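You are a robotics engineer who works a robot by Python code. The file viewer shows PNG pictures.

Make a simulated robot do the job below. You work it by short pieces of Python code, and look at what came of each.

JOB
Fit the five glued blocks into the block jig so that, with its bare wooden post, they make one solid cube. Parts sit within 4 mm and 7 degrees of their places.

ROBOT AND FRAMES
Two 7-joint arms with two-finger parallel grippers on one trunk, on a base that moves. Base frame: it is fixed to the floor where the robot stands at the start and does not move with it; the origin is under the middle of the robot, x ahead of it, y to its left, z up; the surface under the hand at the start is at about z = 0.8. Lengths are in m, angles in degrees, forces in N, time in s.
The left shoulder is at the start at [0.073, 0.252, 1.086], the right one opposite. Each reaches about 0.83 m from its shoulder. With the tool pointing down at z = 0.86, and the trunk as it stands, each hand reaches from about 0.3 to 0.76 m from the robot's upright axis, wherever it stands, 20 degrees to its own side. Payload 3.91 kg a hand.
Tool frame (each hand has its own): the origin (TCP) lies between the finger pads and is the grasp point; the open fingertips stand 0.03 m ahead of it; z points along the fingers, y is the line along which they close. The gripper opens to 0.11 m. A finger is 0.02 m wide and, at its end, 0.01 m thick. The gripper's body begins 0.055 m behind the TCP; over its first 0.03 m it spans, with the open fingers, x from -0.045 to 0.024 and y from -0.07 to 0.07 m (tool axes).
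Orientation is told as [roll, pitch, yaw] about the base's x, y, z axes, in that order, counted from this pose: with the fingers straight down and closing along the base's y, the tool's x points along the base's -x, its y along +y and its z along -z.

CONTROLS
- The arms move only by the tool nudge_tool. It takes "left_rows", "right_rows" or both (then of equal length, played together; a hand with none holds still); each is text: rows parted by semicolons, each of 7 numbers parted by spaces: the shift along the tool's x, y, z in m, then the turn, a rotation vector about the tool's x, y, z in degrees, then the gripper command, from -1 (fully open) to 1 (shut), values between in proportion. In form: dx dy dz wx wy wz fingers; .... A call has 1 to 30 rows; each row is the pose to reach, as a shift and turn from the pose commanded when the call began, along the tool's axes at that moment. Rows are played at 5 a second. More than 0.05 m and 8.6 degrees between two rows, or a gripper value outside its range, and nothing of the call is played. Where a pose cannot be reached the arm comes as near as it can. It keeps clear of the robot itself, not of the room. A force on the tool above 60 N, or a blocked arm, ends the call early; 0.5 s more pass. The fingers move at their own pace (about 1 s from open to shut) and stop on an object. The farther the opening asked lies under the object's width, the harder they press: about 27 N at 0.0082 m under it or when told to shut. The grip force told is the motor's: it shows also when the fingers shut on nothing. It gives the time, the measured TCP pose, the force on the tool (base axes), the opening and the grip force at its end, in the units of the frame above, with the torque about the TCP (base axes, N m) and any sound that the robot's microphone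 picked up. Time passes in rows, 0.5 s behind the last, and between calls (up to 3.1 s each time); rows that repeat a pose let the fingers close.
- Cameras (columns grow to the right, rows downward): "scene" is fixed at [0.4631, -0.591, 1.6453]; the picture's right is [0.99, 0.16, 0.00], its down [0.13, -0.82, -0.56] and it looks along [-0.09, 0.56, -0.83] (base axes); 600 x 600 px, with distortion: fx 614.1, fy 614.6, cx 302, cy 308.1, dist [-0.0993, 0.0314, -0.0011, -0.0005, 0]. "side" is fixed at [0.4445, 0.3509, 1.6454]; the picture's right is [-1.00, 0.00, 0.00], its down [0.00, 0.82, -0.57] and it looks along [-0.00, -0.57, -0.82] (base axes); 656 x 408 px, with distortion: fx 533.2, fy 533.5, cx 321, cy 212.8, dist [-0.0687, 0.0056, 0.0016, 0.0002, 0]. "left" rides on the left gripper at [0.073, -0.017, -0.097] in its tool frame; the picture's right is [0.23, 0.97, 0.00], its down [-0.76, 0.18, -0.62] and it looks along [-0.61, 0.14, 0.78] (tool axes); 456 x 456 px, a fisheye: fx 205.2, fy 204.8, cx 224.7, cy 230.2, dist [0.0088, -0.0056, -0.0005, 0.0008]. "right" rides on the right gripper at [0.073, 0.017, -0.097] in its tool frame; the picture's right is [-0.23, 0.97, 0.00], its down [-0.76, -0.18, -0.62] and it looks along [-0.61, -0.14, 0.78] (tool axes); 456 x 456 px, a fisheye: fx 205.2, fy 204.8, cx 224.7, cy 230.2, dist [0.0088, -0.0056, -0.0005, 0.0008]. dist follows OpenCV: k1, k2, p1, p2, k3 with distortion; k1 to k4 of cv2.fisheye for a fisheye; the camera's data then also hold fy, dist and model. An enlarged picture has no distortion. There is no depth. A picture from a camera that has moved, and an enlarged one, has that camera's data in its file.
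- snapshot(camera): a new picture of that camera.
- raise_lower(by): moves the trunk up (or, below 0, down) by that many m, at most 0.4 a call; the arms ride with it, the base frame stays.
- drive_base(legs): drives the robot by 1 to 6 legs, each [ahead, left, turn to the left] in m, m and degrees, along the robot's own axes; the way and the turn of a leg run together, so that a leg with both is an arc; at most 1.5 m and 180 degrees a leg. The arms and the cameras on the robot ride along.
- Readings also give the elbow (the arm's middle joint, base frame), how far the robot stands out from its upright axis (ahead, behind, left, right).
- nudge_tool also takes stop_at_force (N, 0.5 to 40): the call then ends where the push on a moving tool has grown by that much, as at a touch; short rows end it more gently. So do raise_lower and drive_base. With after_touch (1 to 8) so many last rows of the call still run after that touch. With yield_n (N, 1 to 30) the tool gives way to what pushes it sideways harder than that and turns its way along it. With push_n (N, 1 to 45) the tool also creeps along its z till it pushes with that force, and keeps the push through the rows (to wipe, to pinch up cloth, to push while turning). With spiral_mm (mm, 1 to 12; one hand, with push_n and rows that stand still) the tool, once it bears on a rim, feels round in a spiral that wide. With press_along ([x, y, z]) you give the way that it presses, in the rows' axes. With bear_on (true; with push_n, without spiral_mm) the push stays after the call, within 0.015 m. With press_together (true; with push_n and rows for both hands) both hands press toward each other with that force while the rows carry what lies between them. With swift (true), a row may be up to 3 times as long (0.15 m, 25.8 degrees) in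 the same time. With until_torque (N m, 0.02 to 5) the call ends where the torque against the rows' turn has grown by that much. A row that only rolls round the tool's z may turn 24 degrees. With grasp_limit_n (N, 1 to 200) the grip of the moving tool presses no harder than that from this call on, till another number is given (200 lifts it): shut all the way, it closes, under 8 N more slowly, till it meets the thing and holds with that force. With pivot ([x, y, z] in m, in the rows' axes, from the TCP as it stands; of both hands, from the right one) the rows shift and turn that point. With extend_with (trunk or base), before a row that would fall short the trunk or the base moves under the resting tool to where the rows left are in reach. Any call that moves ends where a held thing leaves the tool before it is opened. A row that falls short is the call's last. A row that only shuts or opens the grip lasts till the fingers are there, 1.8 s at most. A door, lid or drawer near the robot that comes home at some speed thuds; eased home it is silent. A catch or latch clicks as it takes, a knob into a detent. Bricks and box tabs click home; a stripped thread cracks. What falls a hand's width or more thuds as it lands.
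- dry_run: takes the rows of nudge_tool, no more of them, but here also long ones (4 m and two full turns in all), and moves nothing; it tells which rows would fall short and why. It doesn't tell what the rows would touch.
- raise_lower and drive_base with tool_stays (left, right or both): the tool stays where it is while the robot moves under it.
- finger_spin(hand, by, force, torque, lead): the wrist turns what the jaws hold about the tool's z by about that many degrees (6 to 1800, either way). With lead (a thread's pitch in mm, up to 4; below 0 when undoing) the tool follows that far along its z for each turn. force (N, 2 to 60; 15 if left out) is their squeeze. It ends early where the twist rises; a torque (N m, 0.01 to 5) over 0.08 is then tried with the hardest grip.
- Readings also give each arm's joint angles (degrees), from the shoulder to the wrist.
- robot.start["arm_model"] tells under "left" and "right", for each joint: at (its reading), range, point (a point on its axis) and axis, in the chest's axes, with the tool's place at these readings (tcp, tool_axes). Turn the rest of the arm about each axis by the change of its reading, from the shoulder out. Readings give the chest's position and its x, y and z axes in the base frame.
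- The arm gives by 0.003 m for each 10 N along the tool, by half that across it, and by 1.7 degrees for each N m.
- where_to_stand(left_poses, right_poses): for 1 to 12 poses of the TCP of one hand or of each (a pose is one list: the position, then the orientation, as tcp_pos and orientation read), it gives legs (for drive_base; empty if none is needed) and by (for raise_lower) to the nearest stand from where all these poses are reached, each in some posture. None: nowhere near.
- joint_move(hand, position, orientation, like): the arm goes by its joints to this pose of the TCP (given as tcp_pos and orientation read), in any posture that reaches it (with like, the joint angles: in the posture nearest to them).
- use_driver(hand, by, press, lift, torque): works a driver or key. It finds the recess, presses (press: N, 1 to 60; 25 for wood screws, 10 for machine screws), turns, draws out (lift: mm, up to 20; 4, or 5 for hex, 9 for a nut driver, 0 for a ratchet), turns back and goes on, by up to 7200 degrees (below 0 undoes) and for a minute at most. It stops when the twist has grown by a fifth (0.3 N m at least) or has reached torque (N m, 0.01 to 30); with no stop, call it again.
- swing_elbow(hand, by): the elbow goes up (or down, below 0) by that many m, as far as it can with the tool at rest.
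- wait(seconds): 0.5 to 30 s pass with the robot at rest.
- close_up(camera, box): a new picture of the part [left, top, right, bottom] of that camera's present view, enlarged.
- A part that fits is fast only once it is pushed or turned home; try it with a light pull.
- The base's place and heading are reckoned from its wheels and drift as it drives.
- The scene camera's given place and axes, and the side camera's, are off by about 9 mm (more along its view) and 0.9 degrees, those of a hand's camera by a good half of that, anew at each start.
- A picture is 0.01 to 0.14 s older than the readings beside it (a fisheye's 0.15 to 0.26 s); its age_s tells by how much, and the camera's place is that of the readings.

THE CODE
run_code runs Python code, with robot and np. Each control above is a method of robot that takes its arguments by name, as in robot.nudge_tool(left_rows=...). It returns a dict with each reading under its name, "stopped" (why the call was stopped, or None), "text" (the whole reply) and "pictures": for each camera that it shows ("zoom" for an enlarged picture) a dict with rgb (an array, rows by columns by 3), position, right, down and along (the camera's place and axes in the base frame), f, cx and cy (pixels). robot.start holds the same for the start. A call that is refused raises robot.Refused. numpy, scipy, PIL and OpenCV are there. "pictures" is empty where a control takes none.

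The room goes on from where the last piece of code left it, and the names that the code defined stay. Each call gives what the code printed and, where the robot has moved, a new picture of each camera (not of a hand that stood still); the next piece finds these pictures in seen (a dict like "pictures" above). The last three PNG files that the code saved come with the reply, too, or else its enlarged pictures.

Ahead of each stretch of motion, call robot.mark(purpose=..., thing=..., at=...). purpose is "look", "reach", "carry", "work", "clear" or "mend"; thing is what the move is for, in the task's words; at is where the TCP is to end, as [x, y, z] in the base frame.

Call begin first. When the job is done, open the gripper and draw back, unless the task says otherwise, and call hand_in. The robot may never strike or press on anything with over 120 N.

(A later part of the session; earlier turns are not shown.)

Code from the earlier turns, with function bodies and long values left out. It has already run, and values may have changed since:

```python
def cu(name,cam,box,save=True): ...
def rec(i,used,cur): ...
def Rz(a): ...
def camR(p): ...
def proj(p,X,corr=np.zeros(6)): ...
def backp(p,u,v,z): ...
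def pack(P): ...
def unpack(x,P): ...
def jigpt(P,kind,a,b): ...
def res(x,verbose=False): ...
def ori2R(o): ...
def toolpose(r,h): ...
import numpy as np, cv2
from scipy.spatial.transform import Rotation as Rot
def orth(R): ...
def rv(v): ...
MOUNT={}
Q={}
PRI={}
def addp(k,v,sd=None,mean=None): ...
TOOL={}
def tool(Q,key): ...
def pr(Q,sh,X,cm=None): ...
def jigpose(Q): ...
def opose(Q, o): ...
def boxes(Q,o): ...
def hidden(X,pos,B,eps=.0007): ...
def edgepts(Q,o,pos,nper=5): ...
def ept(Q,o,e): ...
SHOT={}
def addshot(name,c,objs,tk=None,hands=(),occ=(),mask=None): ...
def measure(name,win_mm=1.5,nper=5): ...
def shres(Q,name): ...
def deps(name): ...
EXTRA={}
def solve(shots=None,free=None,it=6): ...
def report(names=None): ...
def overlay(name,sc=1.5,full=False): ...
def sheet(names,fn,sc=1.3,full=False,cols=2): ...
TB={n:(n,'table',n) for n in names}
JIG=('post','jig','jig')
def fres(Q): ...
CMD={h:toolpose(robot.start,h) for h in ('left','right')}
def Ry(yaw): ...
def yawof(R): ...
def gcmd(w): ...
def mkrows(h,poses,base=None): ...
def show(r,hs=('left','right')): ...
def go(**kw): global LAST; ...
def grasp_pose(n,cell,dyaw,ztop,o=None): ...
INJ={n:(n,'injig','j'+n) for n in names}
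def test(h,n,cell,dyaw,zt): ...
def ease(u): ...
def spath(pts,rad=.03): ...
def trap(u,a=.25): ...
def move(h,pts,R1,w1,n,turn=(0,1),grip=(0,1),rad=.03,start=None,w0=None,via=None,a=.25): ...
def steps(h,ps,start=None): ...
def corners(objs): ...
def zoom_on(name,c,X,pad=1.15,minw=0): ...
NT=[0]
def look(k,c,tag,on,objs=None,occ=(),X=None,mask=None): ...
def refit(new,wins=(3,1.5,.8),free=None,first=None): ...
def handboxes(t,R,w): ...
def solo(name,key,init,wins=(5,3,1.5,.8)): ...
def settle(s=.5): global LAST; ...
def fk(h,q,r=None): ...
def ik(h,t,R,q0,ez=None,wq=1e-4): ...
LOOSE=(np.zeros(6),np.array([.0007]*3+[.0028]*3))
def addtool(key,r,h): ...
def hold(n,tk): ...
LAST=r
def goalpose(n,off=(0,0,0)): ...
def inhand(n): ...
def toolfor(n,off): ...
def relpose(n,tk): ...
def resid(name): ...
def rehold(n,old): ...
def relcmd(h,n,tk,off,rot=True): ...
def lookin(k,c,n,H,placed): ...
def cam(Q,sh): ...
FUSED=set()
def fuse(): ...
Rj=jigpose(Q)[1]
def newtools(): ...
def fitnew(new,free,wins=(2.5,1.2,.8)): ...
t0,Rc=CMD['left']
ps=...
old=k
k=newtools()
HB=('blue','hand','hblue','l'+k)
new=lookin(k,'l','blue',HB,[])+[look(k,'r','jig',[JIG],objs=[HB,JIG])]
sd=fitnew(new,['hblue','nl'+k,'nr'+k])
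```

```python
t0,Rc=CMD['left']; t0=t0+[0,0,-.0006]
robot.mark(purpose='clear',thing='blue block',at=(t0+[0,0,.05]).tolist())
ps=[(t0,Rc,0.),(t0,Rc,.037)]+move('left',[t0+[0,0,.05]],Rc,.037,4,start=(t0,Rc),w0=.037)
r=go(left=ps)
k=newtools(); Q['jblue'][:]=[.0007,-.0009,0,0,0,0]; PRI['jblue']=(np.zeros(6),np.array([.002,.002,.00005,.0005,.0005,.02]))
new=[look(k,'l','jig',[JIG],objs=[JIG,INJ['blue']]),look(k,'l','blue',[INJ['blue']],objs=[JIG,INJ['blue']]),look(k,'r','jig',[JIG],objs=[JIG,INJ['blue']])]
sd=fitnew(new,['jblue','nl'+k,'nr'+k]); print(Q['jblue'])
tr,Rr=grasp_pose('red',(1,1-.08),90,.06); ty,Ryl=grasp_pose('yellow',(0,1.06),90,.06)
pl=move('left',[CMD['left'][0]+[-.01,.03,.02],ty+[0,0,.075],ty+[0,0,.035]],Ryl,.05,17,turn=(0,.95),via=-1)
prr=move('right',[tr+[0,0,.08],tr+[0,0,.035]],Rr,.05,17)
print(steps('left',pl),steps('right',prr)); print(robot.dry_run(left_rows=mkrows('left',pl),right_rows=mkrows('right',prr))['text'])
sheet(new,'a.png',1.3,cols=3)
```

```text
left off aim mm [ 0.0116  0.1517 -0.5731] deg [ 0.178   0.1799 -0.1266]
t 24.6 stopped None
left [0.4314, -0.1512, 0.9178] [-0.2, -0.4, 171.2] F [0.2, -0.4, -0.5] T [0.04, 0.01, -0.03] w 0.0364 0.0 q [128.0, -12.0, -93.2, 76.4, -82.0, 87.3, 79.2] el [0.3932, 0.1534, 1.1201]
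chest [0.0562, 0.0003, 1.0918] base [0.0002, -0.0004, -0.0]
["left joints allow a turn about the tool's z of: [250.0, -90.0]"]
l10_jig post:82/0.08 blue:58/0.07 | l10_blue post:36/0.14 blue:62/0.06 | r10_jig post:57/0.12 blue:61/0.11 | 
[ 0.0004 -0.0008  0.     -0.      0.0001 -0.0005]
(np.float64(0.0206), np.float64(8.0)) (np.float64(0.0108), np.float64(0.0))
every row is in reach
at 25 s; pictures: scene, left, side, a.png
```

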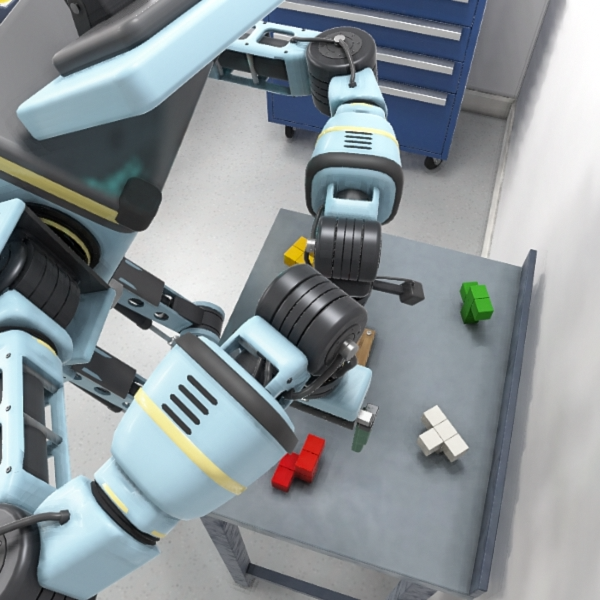

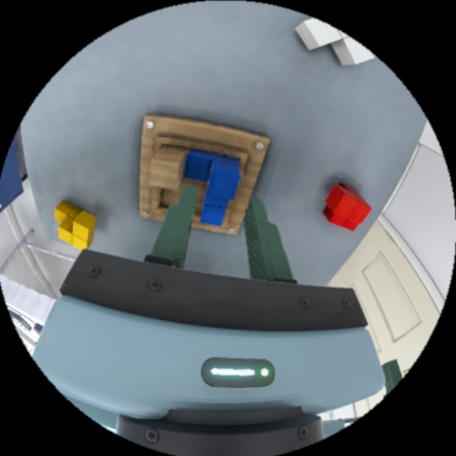

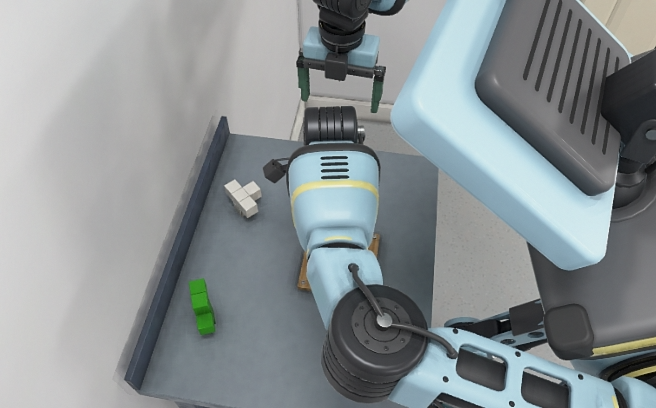

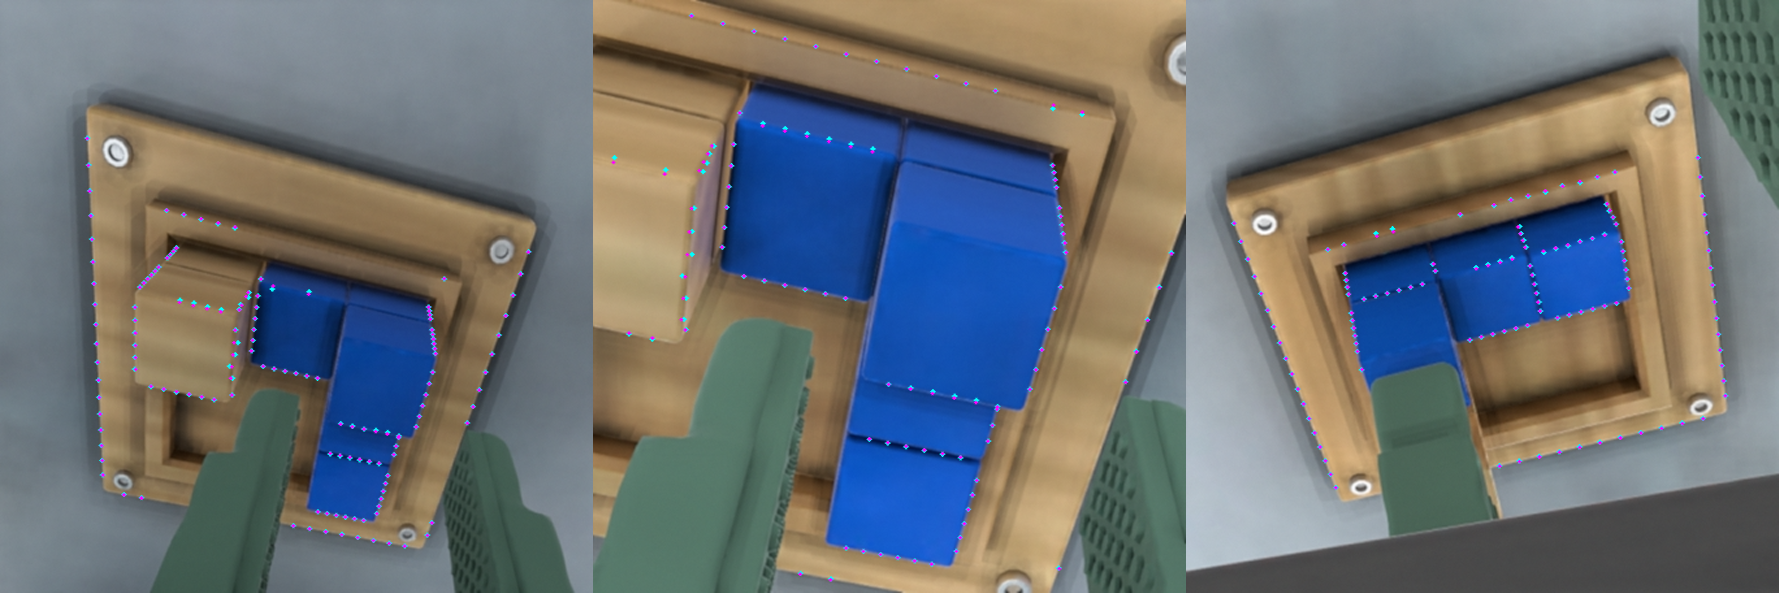

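```python
robot.mark(purpose='reach',thing='red block',at=tr.tolist())
r=go(left=pl,right=prr)
k=newtools()
new=[look(k,'r','red',[TB['red']]),look(k,'l','yellow',[TB['yellow']]),look(k,'s','red',[TB['red']]),look(k,'d','red',[TB['red']])]
sd=fitnew(new,['nl'+k,'nr'+k]); print(Q['nl'+k],Q['nr'+k])
sheet(new,'a.png',1.)
```

```text
left off aim mm [-0.9201 -0.0452 -0.7782] deg [-0.0399  0.1357 -0.1496]
right off aim mm [-0.2532 -1.6281  0.2218] deg [ 0.2181  0.0493 -0.1656]
t 28.9 stopped None
left [0.3488, 0.0601, 0.8917] [0.1, 0.1, 61.3] F [0.1, 1.0, -0.1] T [0.0, 0.0, -0.03] w 0.0496 0.1 q [121.6, 25.2, -91.7, 127.7, -90.0, 88.5, -16.3] el [0.3874, 0.3632, 1.0923]
right [0.411, -0.314, 0.8927] [0.1, -0.2, 76.1] F [0.8, 0.2, -0.4] T [-0.02, 0.01, -0.03] w 0.0498 0.0 q [127.8, 69.3, -98.8, 126.1, 90.9, -86.8, -19.5] el [0.217, -0.5517, 1.0987]
chest [0.0554, -0.0008, 1.0956] base [0.0002, -0.0004, -0.0]
["left joints allow a turn about the tool's z of: [150.0, -180.0]", "right joints allow a turn about the tool's z of: [190.0, -150.0]"]
r11_red red:71/0.06 | l11_yellow yellow:62/0.03 | s11_red red:11/0.22 | d11_red red:65/0.16 | 
[ 0.0006 -0.0003  0.0004  0.0009 -0.0005 -0.0004] [ 0.0008  0.001   0.0003 -0.0009 -0.0006 -0.0006]
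at 29 s; pictures: scene, right, left, side, a.png
```

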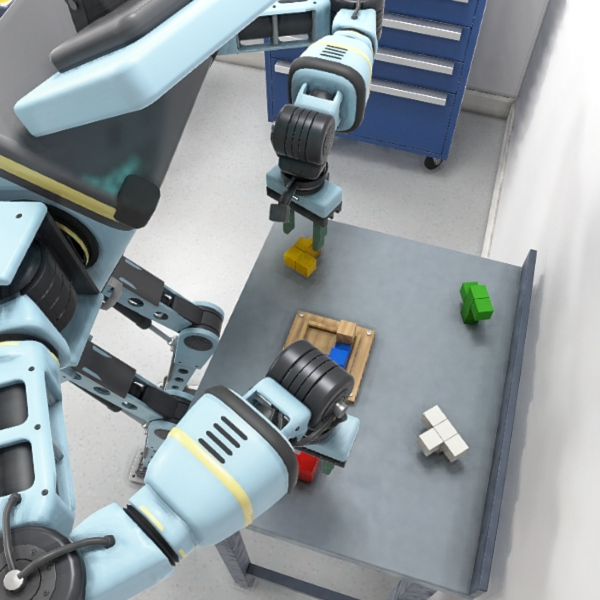

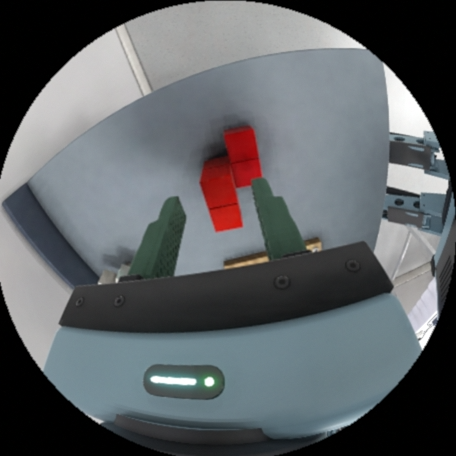

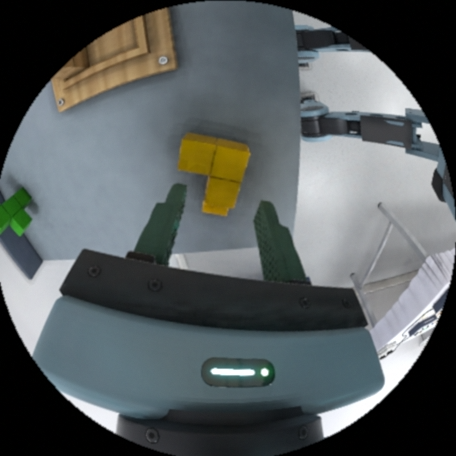

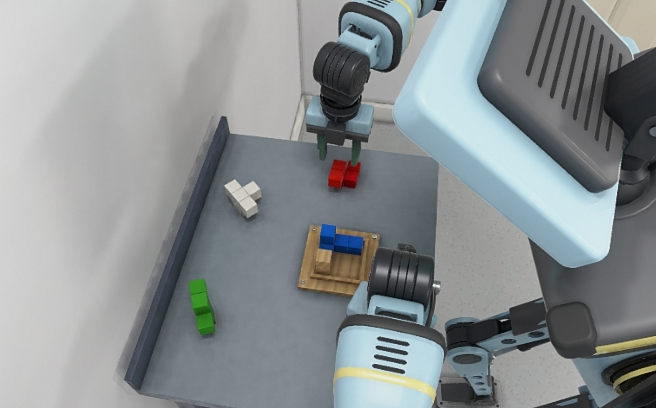

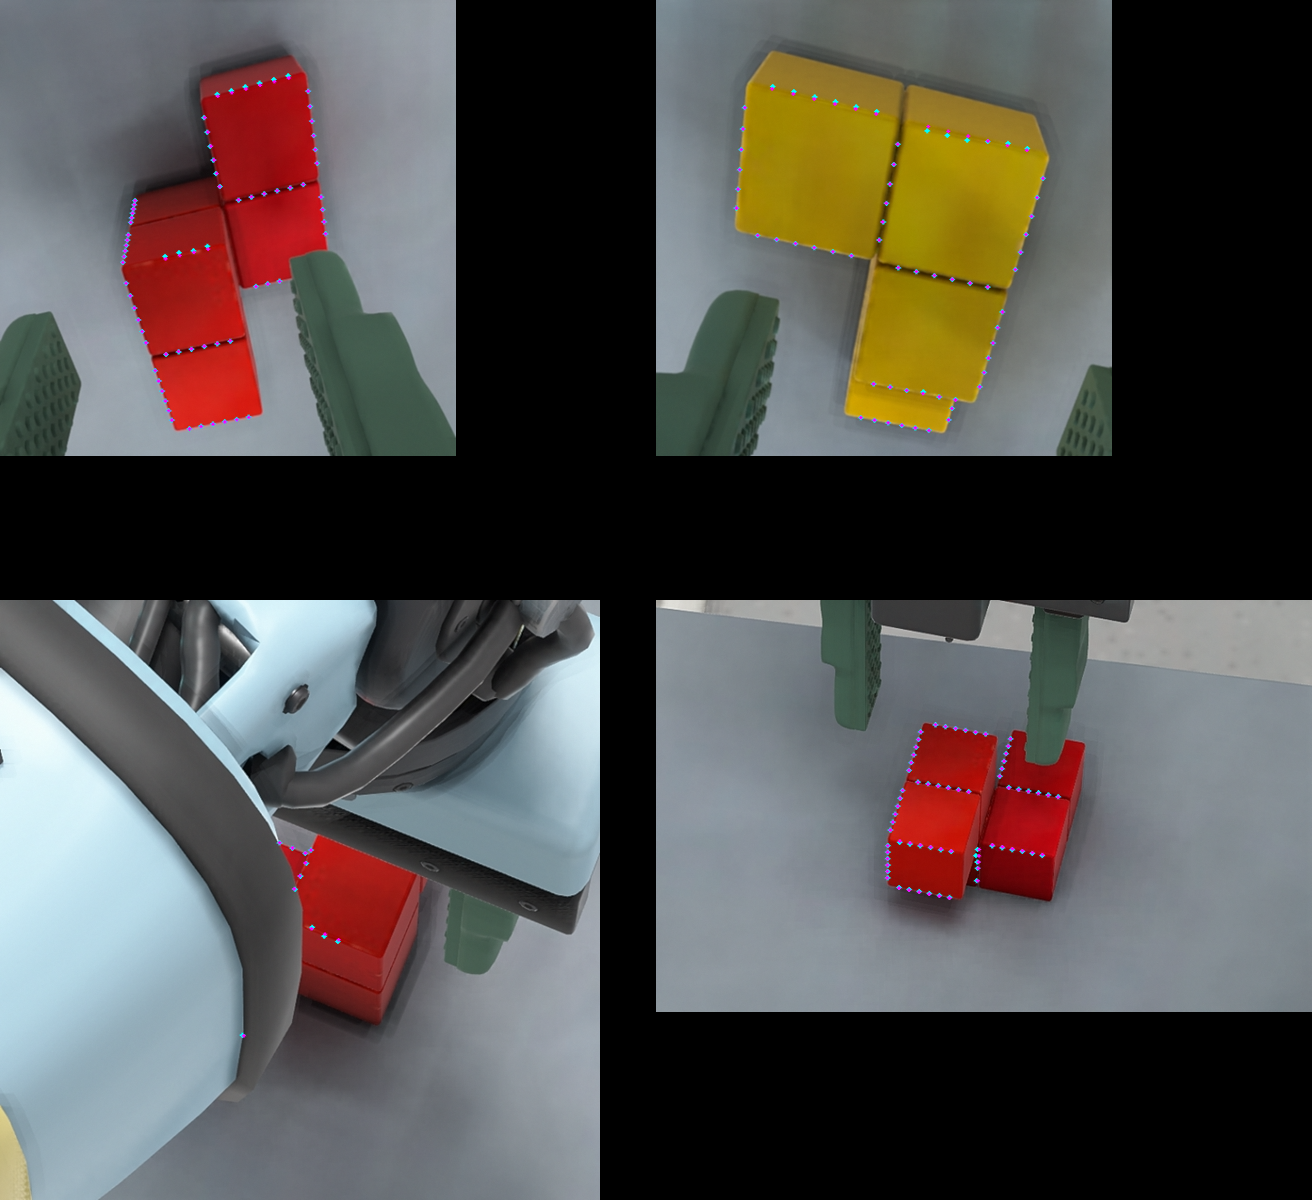

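```python
del SHOT['s11_red']
sd=solve(it=3)
def corrected(h,tk,t,R):
    tt,Rt=tool(Q,tk); return CMD[h][0]+(t-tt),R@Rt.T@CMD[h][1]
tr,Rr=grasp_pose('red',(1,1-.08),90,.06); tc,Rc=corrected('right','r'+k,tr,Rr); print(tc-tr)
robot.mark(purpose='reach',thing='red block',at=tr.tolist())
ps=move('right',[tc],Rc,.042,5,turn=(0,.6))
r=go(right=ps+[(tc,Rc,0.)])
k=newtools(); hold('red','r'+k); HR=('red','hand','hred','r'+k)
new=[look(k,'r','red',[HR]),look(k,'d','red',[HR])]
sd=fitnew(new,['hred','nr'+k]); print(Q['hred'],inhand('red')); t,R=opose(Q,HR); print(t,Rot.from_matrix(R).as_euler('xyz',degrees=True),Q['red'],Q['zt'])
sheet(new,'a.png',1.4)
```

```text
[-0.0006  0.0007 -0.0006]
right off aim mm [ 0.7796  0.3245 -0.3253] deg [0.1837 0.1069 0.0981]
t 30.9 stopped None
right [0.4114, -0.3114, 0.8564] [0.1, 0.0, 76.6] F [0.8, 0.5, 0.6] T [0.03, -0.01, 0.03] w 0.0241 27.1 q [123.1, 68.6, -100.5, 125.6, 86.1, -82.9, -19.6] el [0.2227, -0.5518, 1.0849]
chest [0.0554, -0.0008, 1.0956] base [0.0002, -0.0004, -0.0]
["right joints allow a turn about the tool's z of: [190.0, -150.0]"]
r12_red red:67/0.10 | d12_red red:50/0.08 | 
[-0.0002  0.0001  0.0002  0.002   0.002  -0.0083] (array([0.024 , 0.0247, 0.0593]), array([[-0.0032, -1.    , -0.002 ],
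       [-1.    ,  0.0032,  0.0038],
       [-0.0038,  0.002 , -1.    ]]))
[ 0.3825 -0.3294  0.7974] [ -0.1124  -0.0741 -13.1633] [  0.3815  -0.3288 -13.6963] [0.7973]
at 31 s; pictures: scene, right, side, a.png
```

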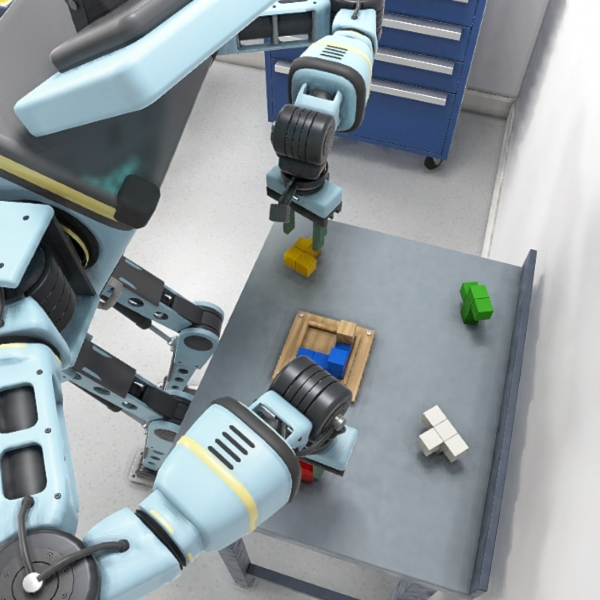

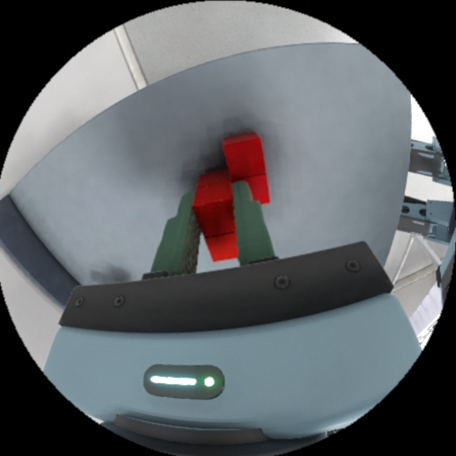

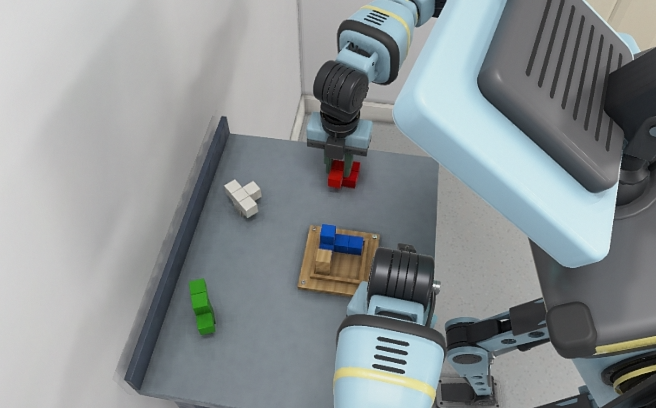

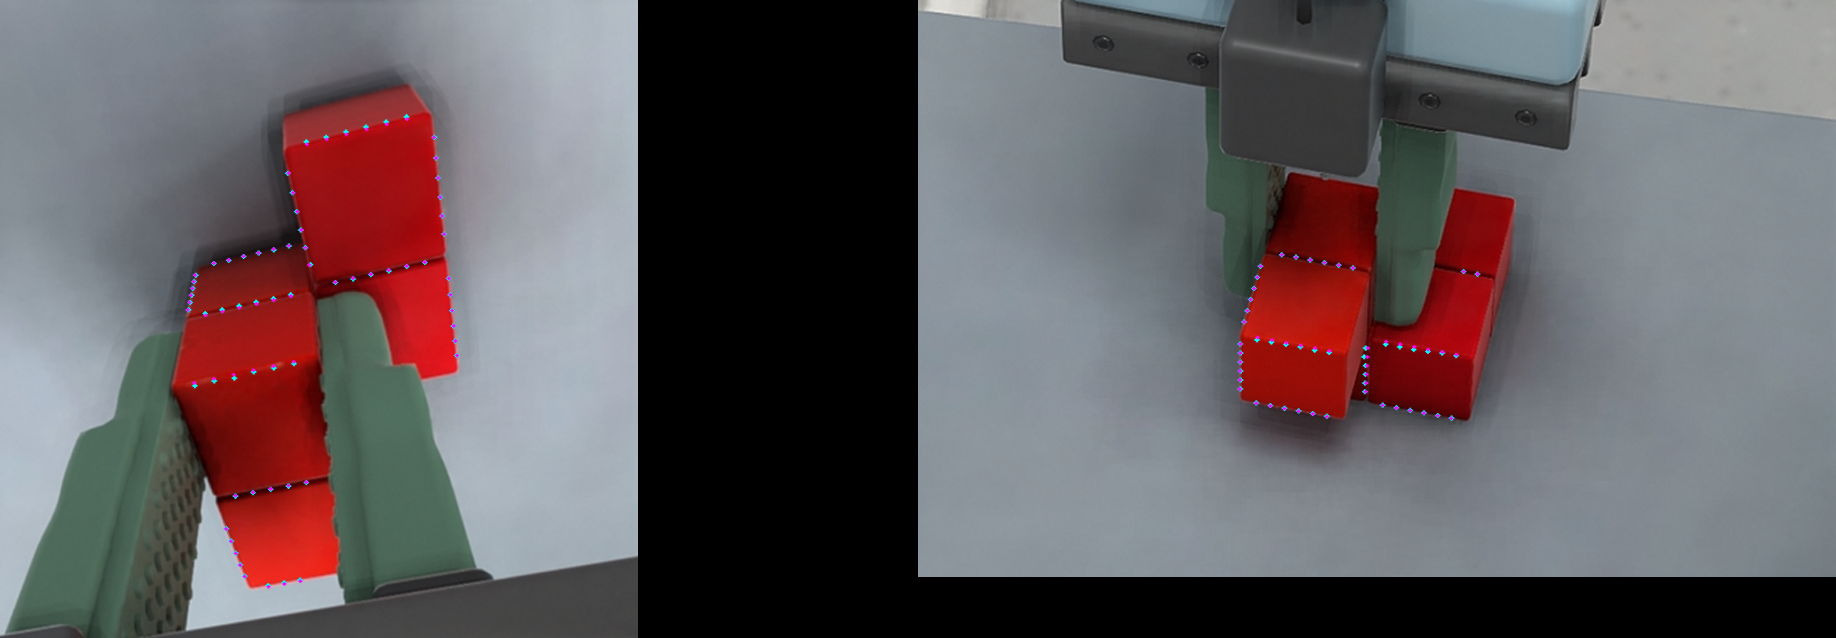

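```python
t1,R1=toolfor('red',(-4,-.3,30)); t0=CMD['right'][0]
ps=move('right',[np.r_[t0[:2],.942],np.r_[t1[:2],.942],t1],R1,0.,19,turn=(.14,.8),rad=.035,a=.25); print(steps('right',ps),t1,yawof(R1))
print(np.array([np.r_[p[0],yawof(p[1])] for p in ps]))
txt=robot.dry_run(right_rows=mkrows('right',ps))['text']; print(txt)
if 'every row' in txt:
    robot.mark(purpose='carry',thing='red block',at=toolfor('red',(-.3,-.3,0))[0].tolist())
    r=go(right=ps)
    old=k; k=newtools(); rehold('red',old); HR=('red','hand','hred','r'+k); placed=[INJ['blue']]
    new=lookin(k,'r','red',HR,placed)+[look(k,'d','jig',[JIG],objs=[HR,JIG]+placed),look(k,'s','jig',[JIG],objs=[HR,JIG]+placed)]
    sd=fitnew(new,['hred','nr'+k]); print(relpose('red','r'+k),Q['hred'],(tool(Q,'r'+k)[0]-CMD['right'][0])*1e3)
    sheet(new,'a.png',1.4)
```

```text
(np.float64(0.0207), np.float64(8.03)) [ 0.4064 -0.122   0.8984] -9.068865918377766
[[ 0.4106 -0.3117  0.8589 76.5017]
 [ 0.4106 -0.3117  0.8654 76.5017]
 [ 0.4106 -0.3117  0.8763 76.255 ]
 [ 0.4106 -0.3117  0.8916 72.6699]
 [ 0.4106 -0.3115  0.9111 65.2665]
 [ 0.4105 -0.3053  0.9305 57.2385]
 [ 0.4101 -0.2879  0.9409 49.2106]
 [ 0.4096 -0.2673  0.942  41.1826]
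 [ 0.4092 -0.2466  0.942  33.1546]
 [ 0.4087 -0.2259  0.942  25.1266]
 [ 0.4083 -0.2052  0.942  17.0986]
 [ 0.4078 -0.1844  0.942   9.0705]
 [ 0.4074 -0.1637  0.942   1.0425]
 [ 0.4069 -0.1431  0.9408 -5.9959]
 [ 0.4065 -0.1261  0.9323 -8.9835]
 [ 0.4064 -0.122   0.918  -9.0689]
 [ 0.4064 -0.122   0.9071 -9.0689]
 [ 0.4064 -0.122   0.9006 -9.0689]
 [ 0.4064 -0.122   0.8984 -9.0689]]
every row is in reach
right off aim mm [-0.342   0.8447 -1.177 ] deg [ 0.0021  0.1154 -0.1312]
t 35.1 stopped None
right [0.4061, -0.1212, 0.8972] [0.2, 0.0, -9.2] F [-0.3, -0.5, -1.3] T [0.01, -0.01, 0.02] w 0.0241 26.4 q [129.7, 36.2, -99.9, 123.3, 93.6, -81.9, 95.5] el [0.356, -0.4245, 1.1268]
chest [0.0564, 0.0002, 1.0977] base [0.0002, -0.0004, -0.0]
["right joints allow a turn about the tool's z of: [80.0, -260.0]"]
r13_red red:66/0.08 post:36/0.09 blue:29/0.16 | r13_jig red:61/0.09 post:46/0.14 blue:29/0.17 | d13_jig red:34/0.11 post:57/0.20 blue:4/0.15 | s13_jig red:1/0.68 post:10/0.08 blue:13/0.30 | 
(array([-4.0254,  0.2309, 30.1939]), array([ 0.0795,  0.0555, -0.0691])) [-0.0002  0.0001  0.0003  0.0014  0.0012 -0.0073] [0.023  0.4237 0.2758]
at 35 s; pictures: scene, right, side, a.png
```

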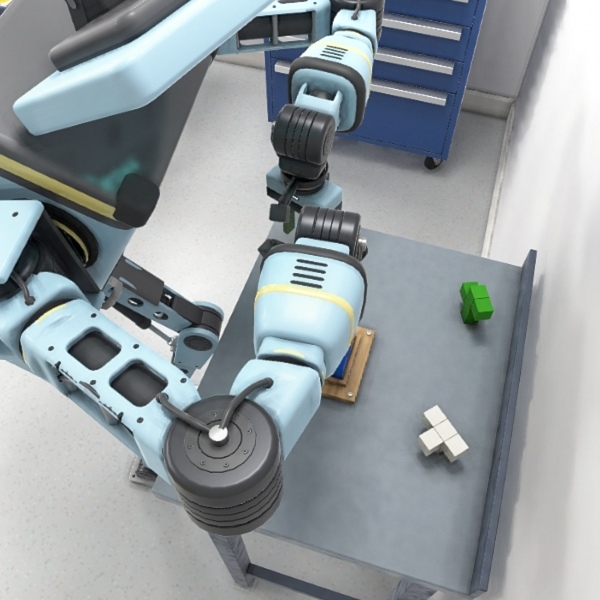

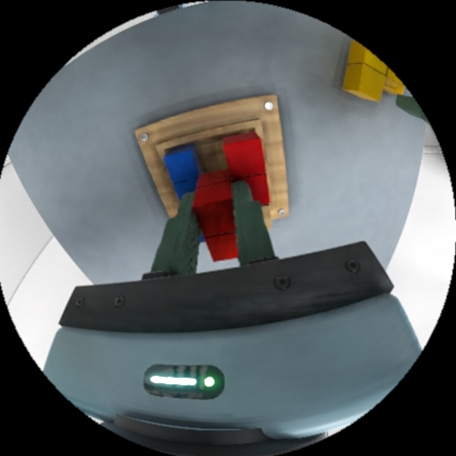

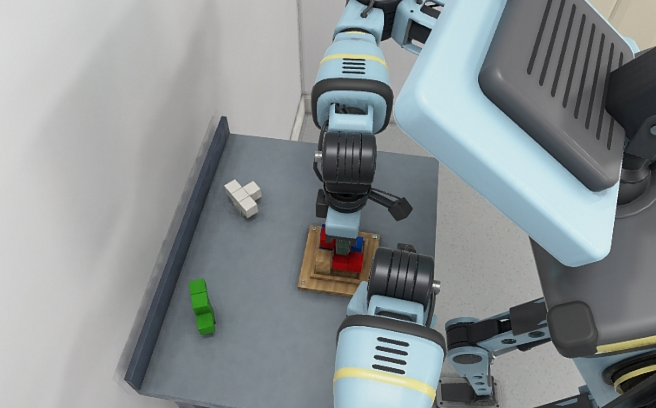

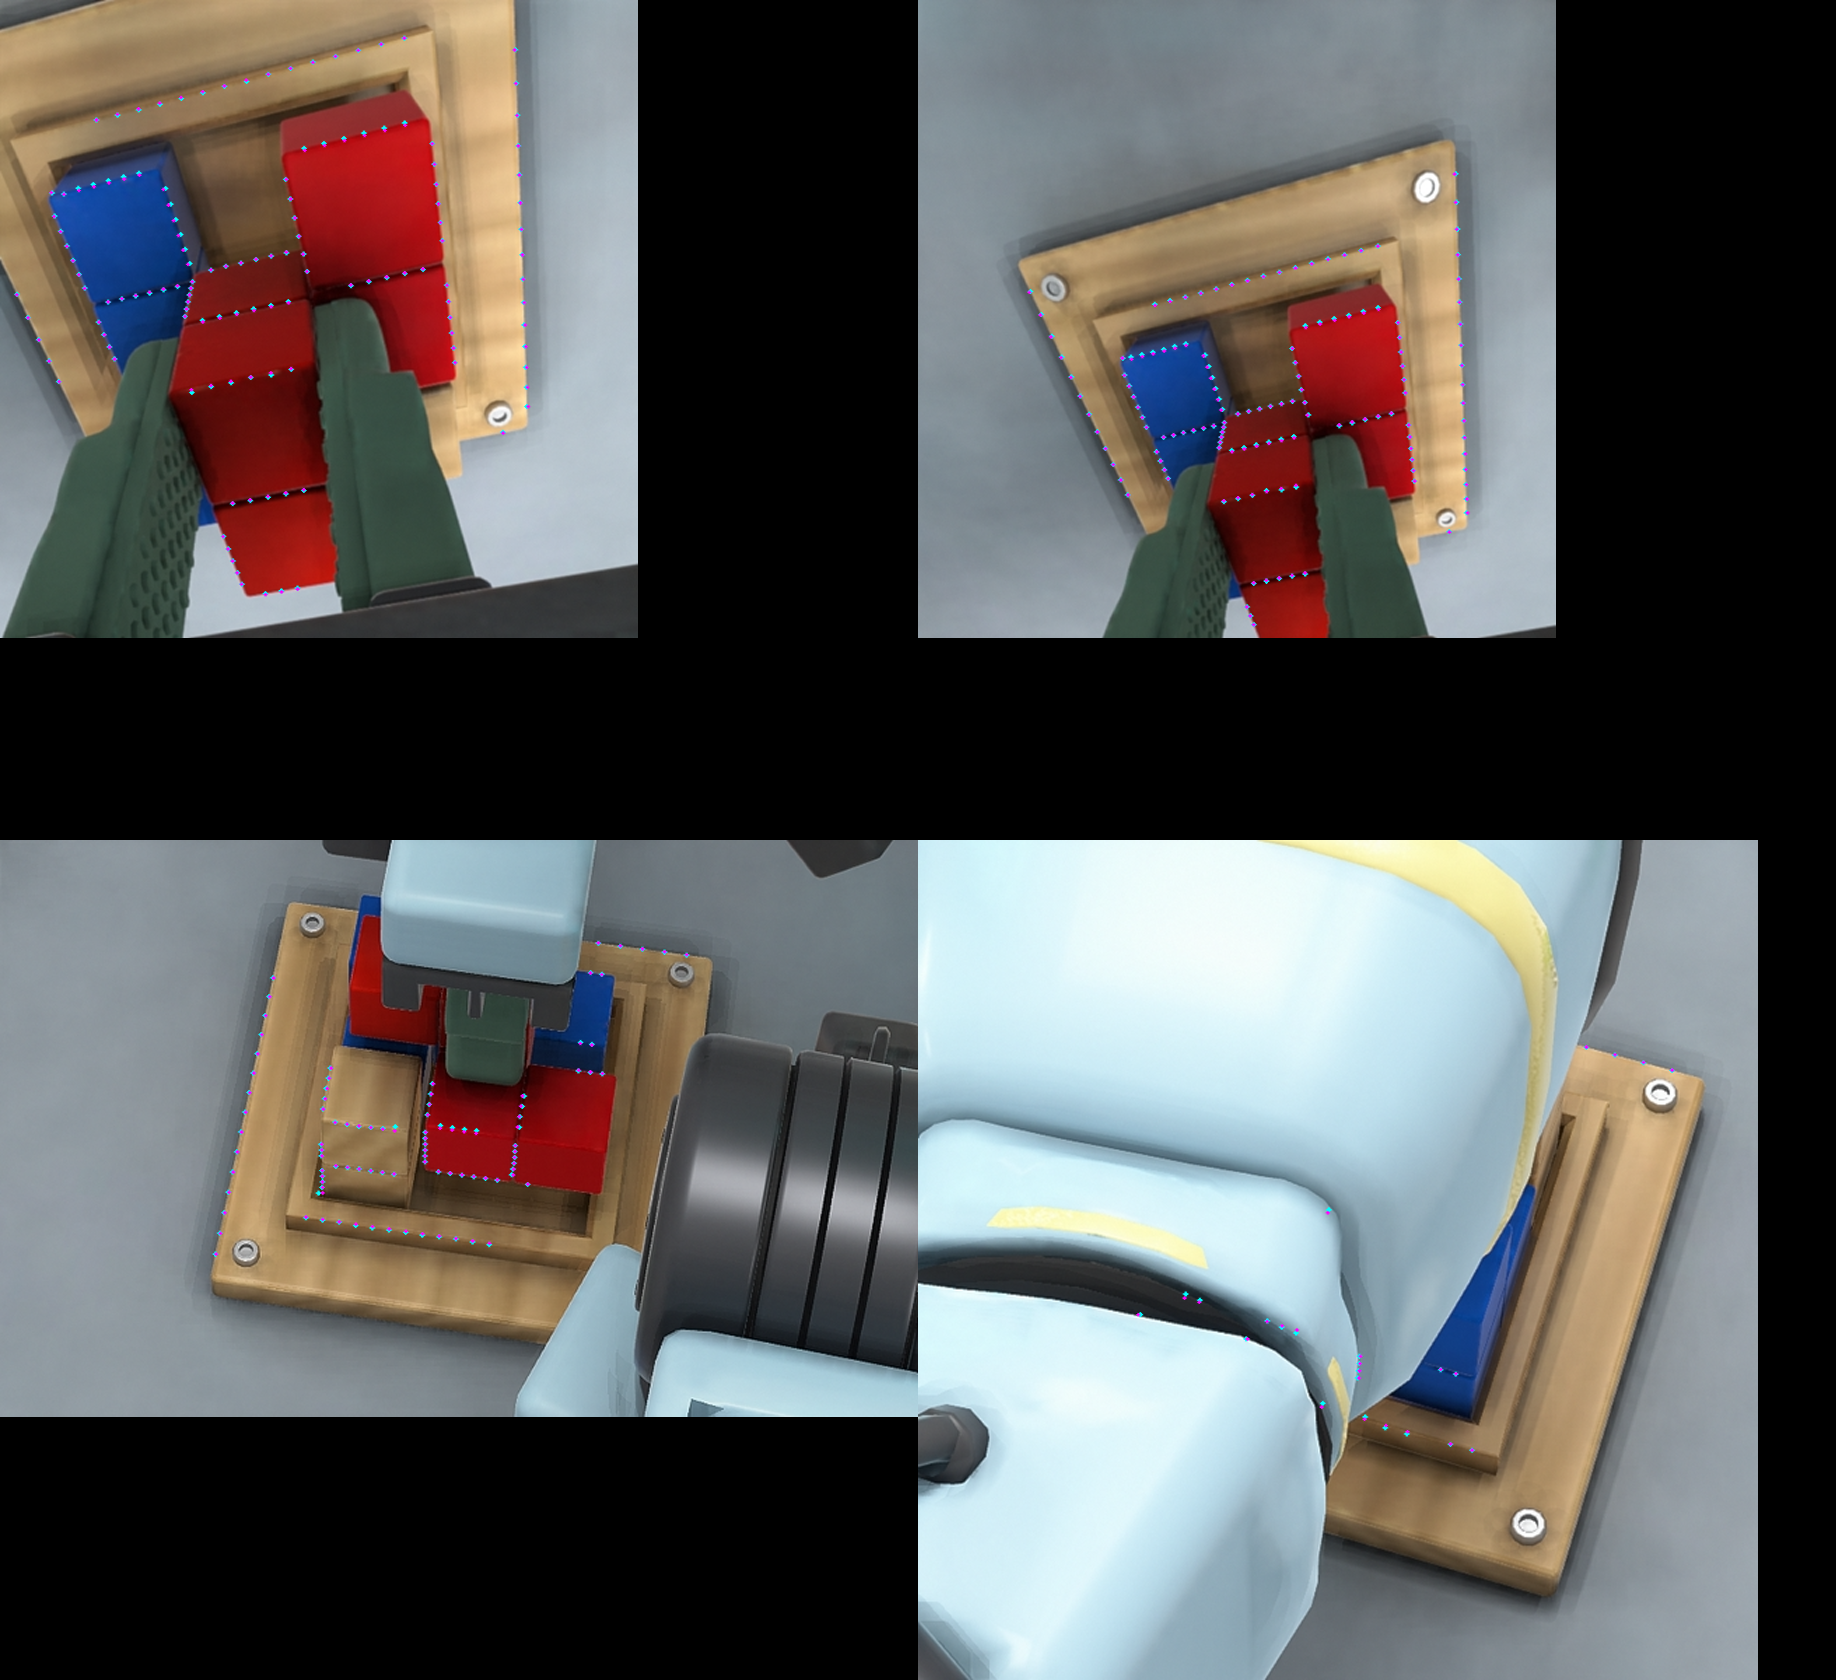

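```python
del SHOT['s13_jig']; sd=solve(it=3); print(relpose('red','r'+k),Q['jblue'])
offs=[(-3.4,-.15,29.2),(-2.6,-.4,27.2),(-1.9,-.4,24.2),(-1.3,-.4,20.5),(-.8,-.35,16.5),(-.4,-.3,12.5),(-.25,-.25,8.5),(-.2,-.2,5),(-.2,-.2,2.2),(-.2,-.2,.6),(-.2,-.2,.3)]
ps=[relcmd('right','red','r'+k,o)+(0.,) for o in offs]
r=go(right=ps,stop_at_force=5)
old=k; k=newtools(); rehold('red',old); HR=('red','hand','hred','r'+k)
new=lookin(k,'r','red',HR,placed)+[look(k,'d','jig',[JIG],objs=[HR,JIG]+placed)]
sd=fitnew(new,['hred','nr'+k]); print(relpose('red','r'+k),Q['hred'],(tool(Q,'r'+k)[0]-CMD['right'][0])*1e3)
sheet(new,'a.png',1.4)
```

```text
(array([-4.0603,  0.2143, 30.2172]), array([ 0.1023,  0.0773, -0.0412])) [ 0.0004 -0.0008  0.     -0.      0.0001 -0.0005]
right off aim mm [-0.4492  0.0223  0.363 ] deg [ 0.0006  0.0929 -0.0727]
t 37.6 stopped None
right [0.4097, -0.1229, 0.8689] [0.1, -0.1, -9.1] F [0.1, 0.3, -0.4] T [0.04, 0.05, -0.07] w 0.0241 27.6 q [126.4, 36.0, -101.9, 122.4, 89.3, -80.2, 95.2] el [0.3586, -0.4237, 1.1099]
chest [0.0564, 0.0001, 1.0978] base [0.0002, -0.0004, -0.0]
["right joints allow a turn about the tool's z of: [70.0, -260.0]"]
r14_red red:60/0.11 post:39/0.05 blue:32/0.23 | r14_jig red:60/0.21 post:56/0.12 blue:31/0.21 | d14_jig red:14/0.51 post:47/0.10 blue:6/0.30 | 
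(array([-0.0289, -0.8293,  1.0346]), array([ 0.1095, -0.0768, -0.1688])) [-0.      0.0001 -0.     -0.      0.0018 -0.0065] [ 0.006  -0.4057  0.6064]
at 38 s; pictures: scene, right, side, a.png
```

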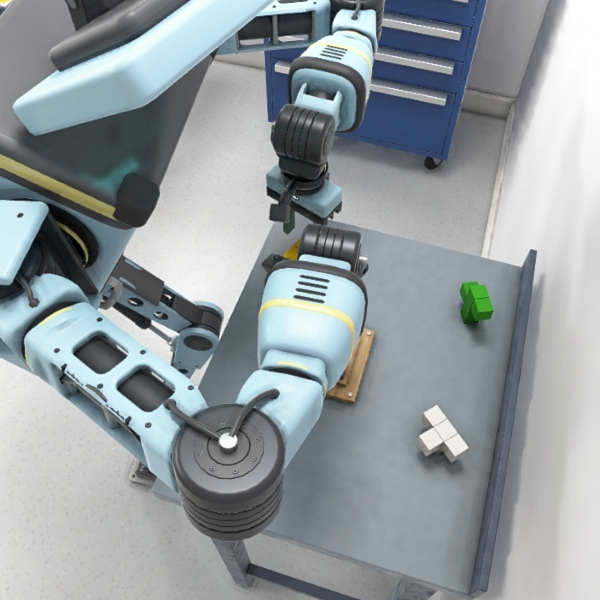

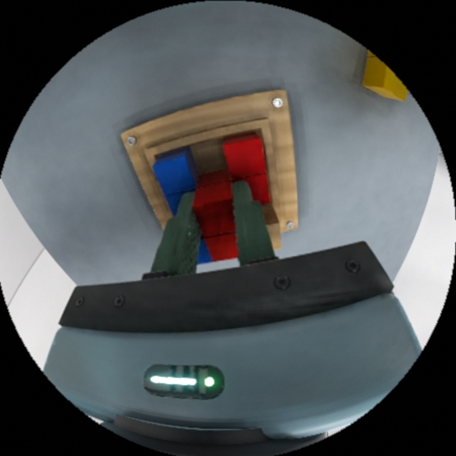

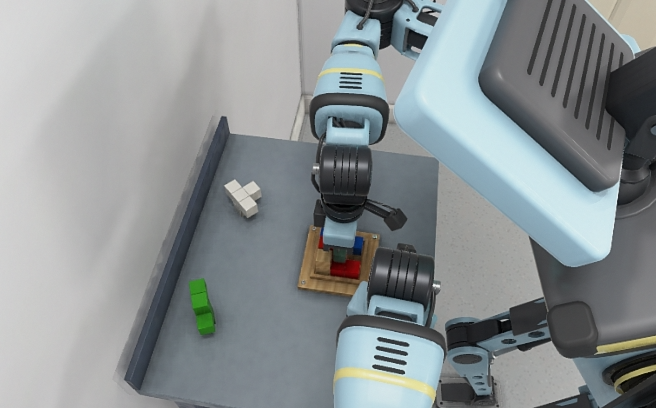

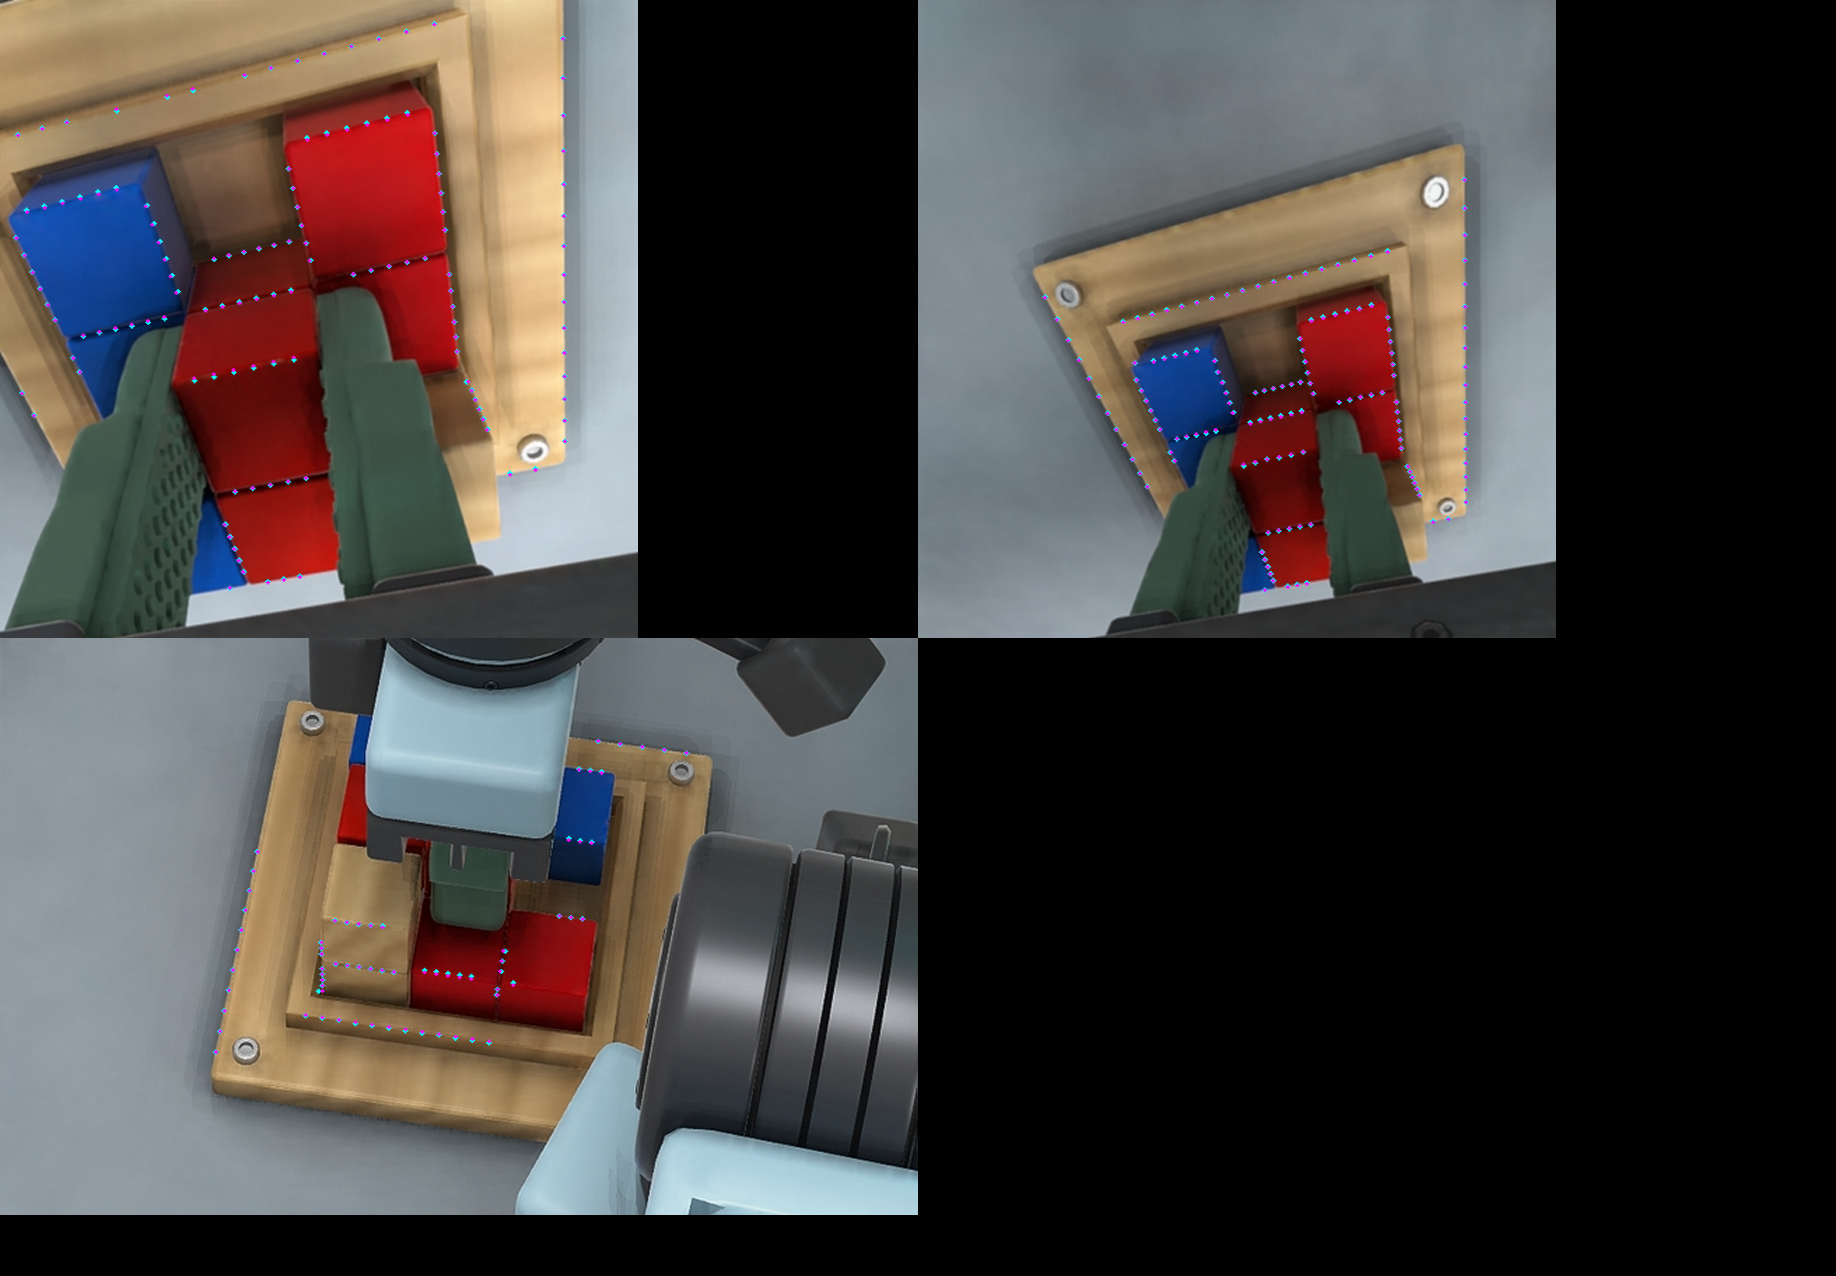

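```python
ps=[relcmd('right','red','r'+k,o)+(0.,) for o in [(-.05,-.1,.9),(-.05,.1,.4)]]
r=go(right=ps)
old=k; k=newtools(); rehold('red',old); HR=('red','hand','hred','r'+k)
new=lookin(k,'r','red',HR,placed)
sd=fitnew(new,['hred','nr'+k]); print(relpose('red','r'+k),Q['hred'],(tool(Q,'r'+k)[0]-CMD['right'][0])*1e3)
sheet(new,'a.png',1.4)
```

```text
right off aim mm [-0.4522 -0.7563  0.9817] deg [-0.1009  0.0312 -0.242 ]
t 38.2 stopped None
right [0.41, -0.1226, 0.8689] [-0.1, -0.1, -9.1] F [0.4, 1.2, 0.7] T [0.02, 0.03, 0.02] w 0.0241 27.2 q [126.4, 35.7, -101.9, 122.3, 89.3, -80.4, 95.3] el [0.359, -0.4238, 1.1096]
chest [0.0564, 0.0001, 1.0977] base [0.0002, -0.0004, -0.0]
["right joints allow a turn about the tool's z of: [70.0, -260.0]"]
r15_red red:61/0.11 post:35/0.04 blue:33/0.34 | r15_jig red:60/0.16 post:51/0.11 blue:31/0.30 | 
(array([ 0.2919, -0.856 ,  0.181 ]), array([-0.2294, -0.083 , -0.1709])) [-0.0001  0.0001 -0.      0.0001  0.0015 -0.0064] [ 0.0399 -1.1929  0.5356]
at 38 s; pictures: scene, side, a.png
```

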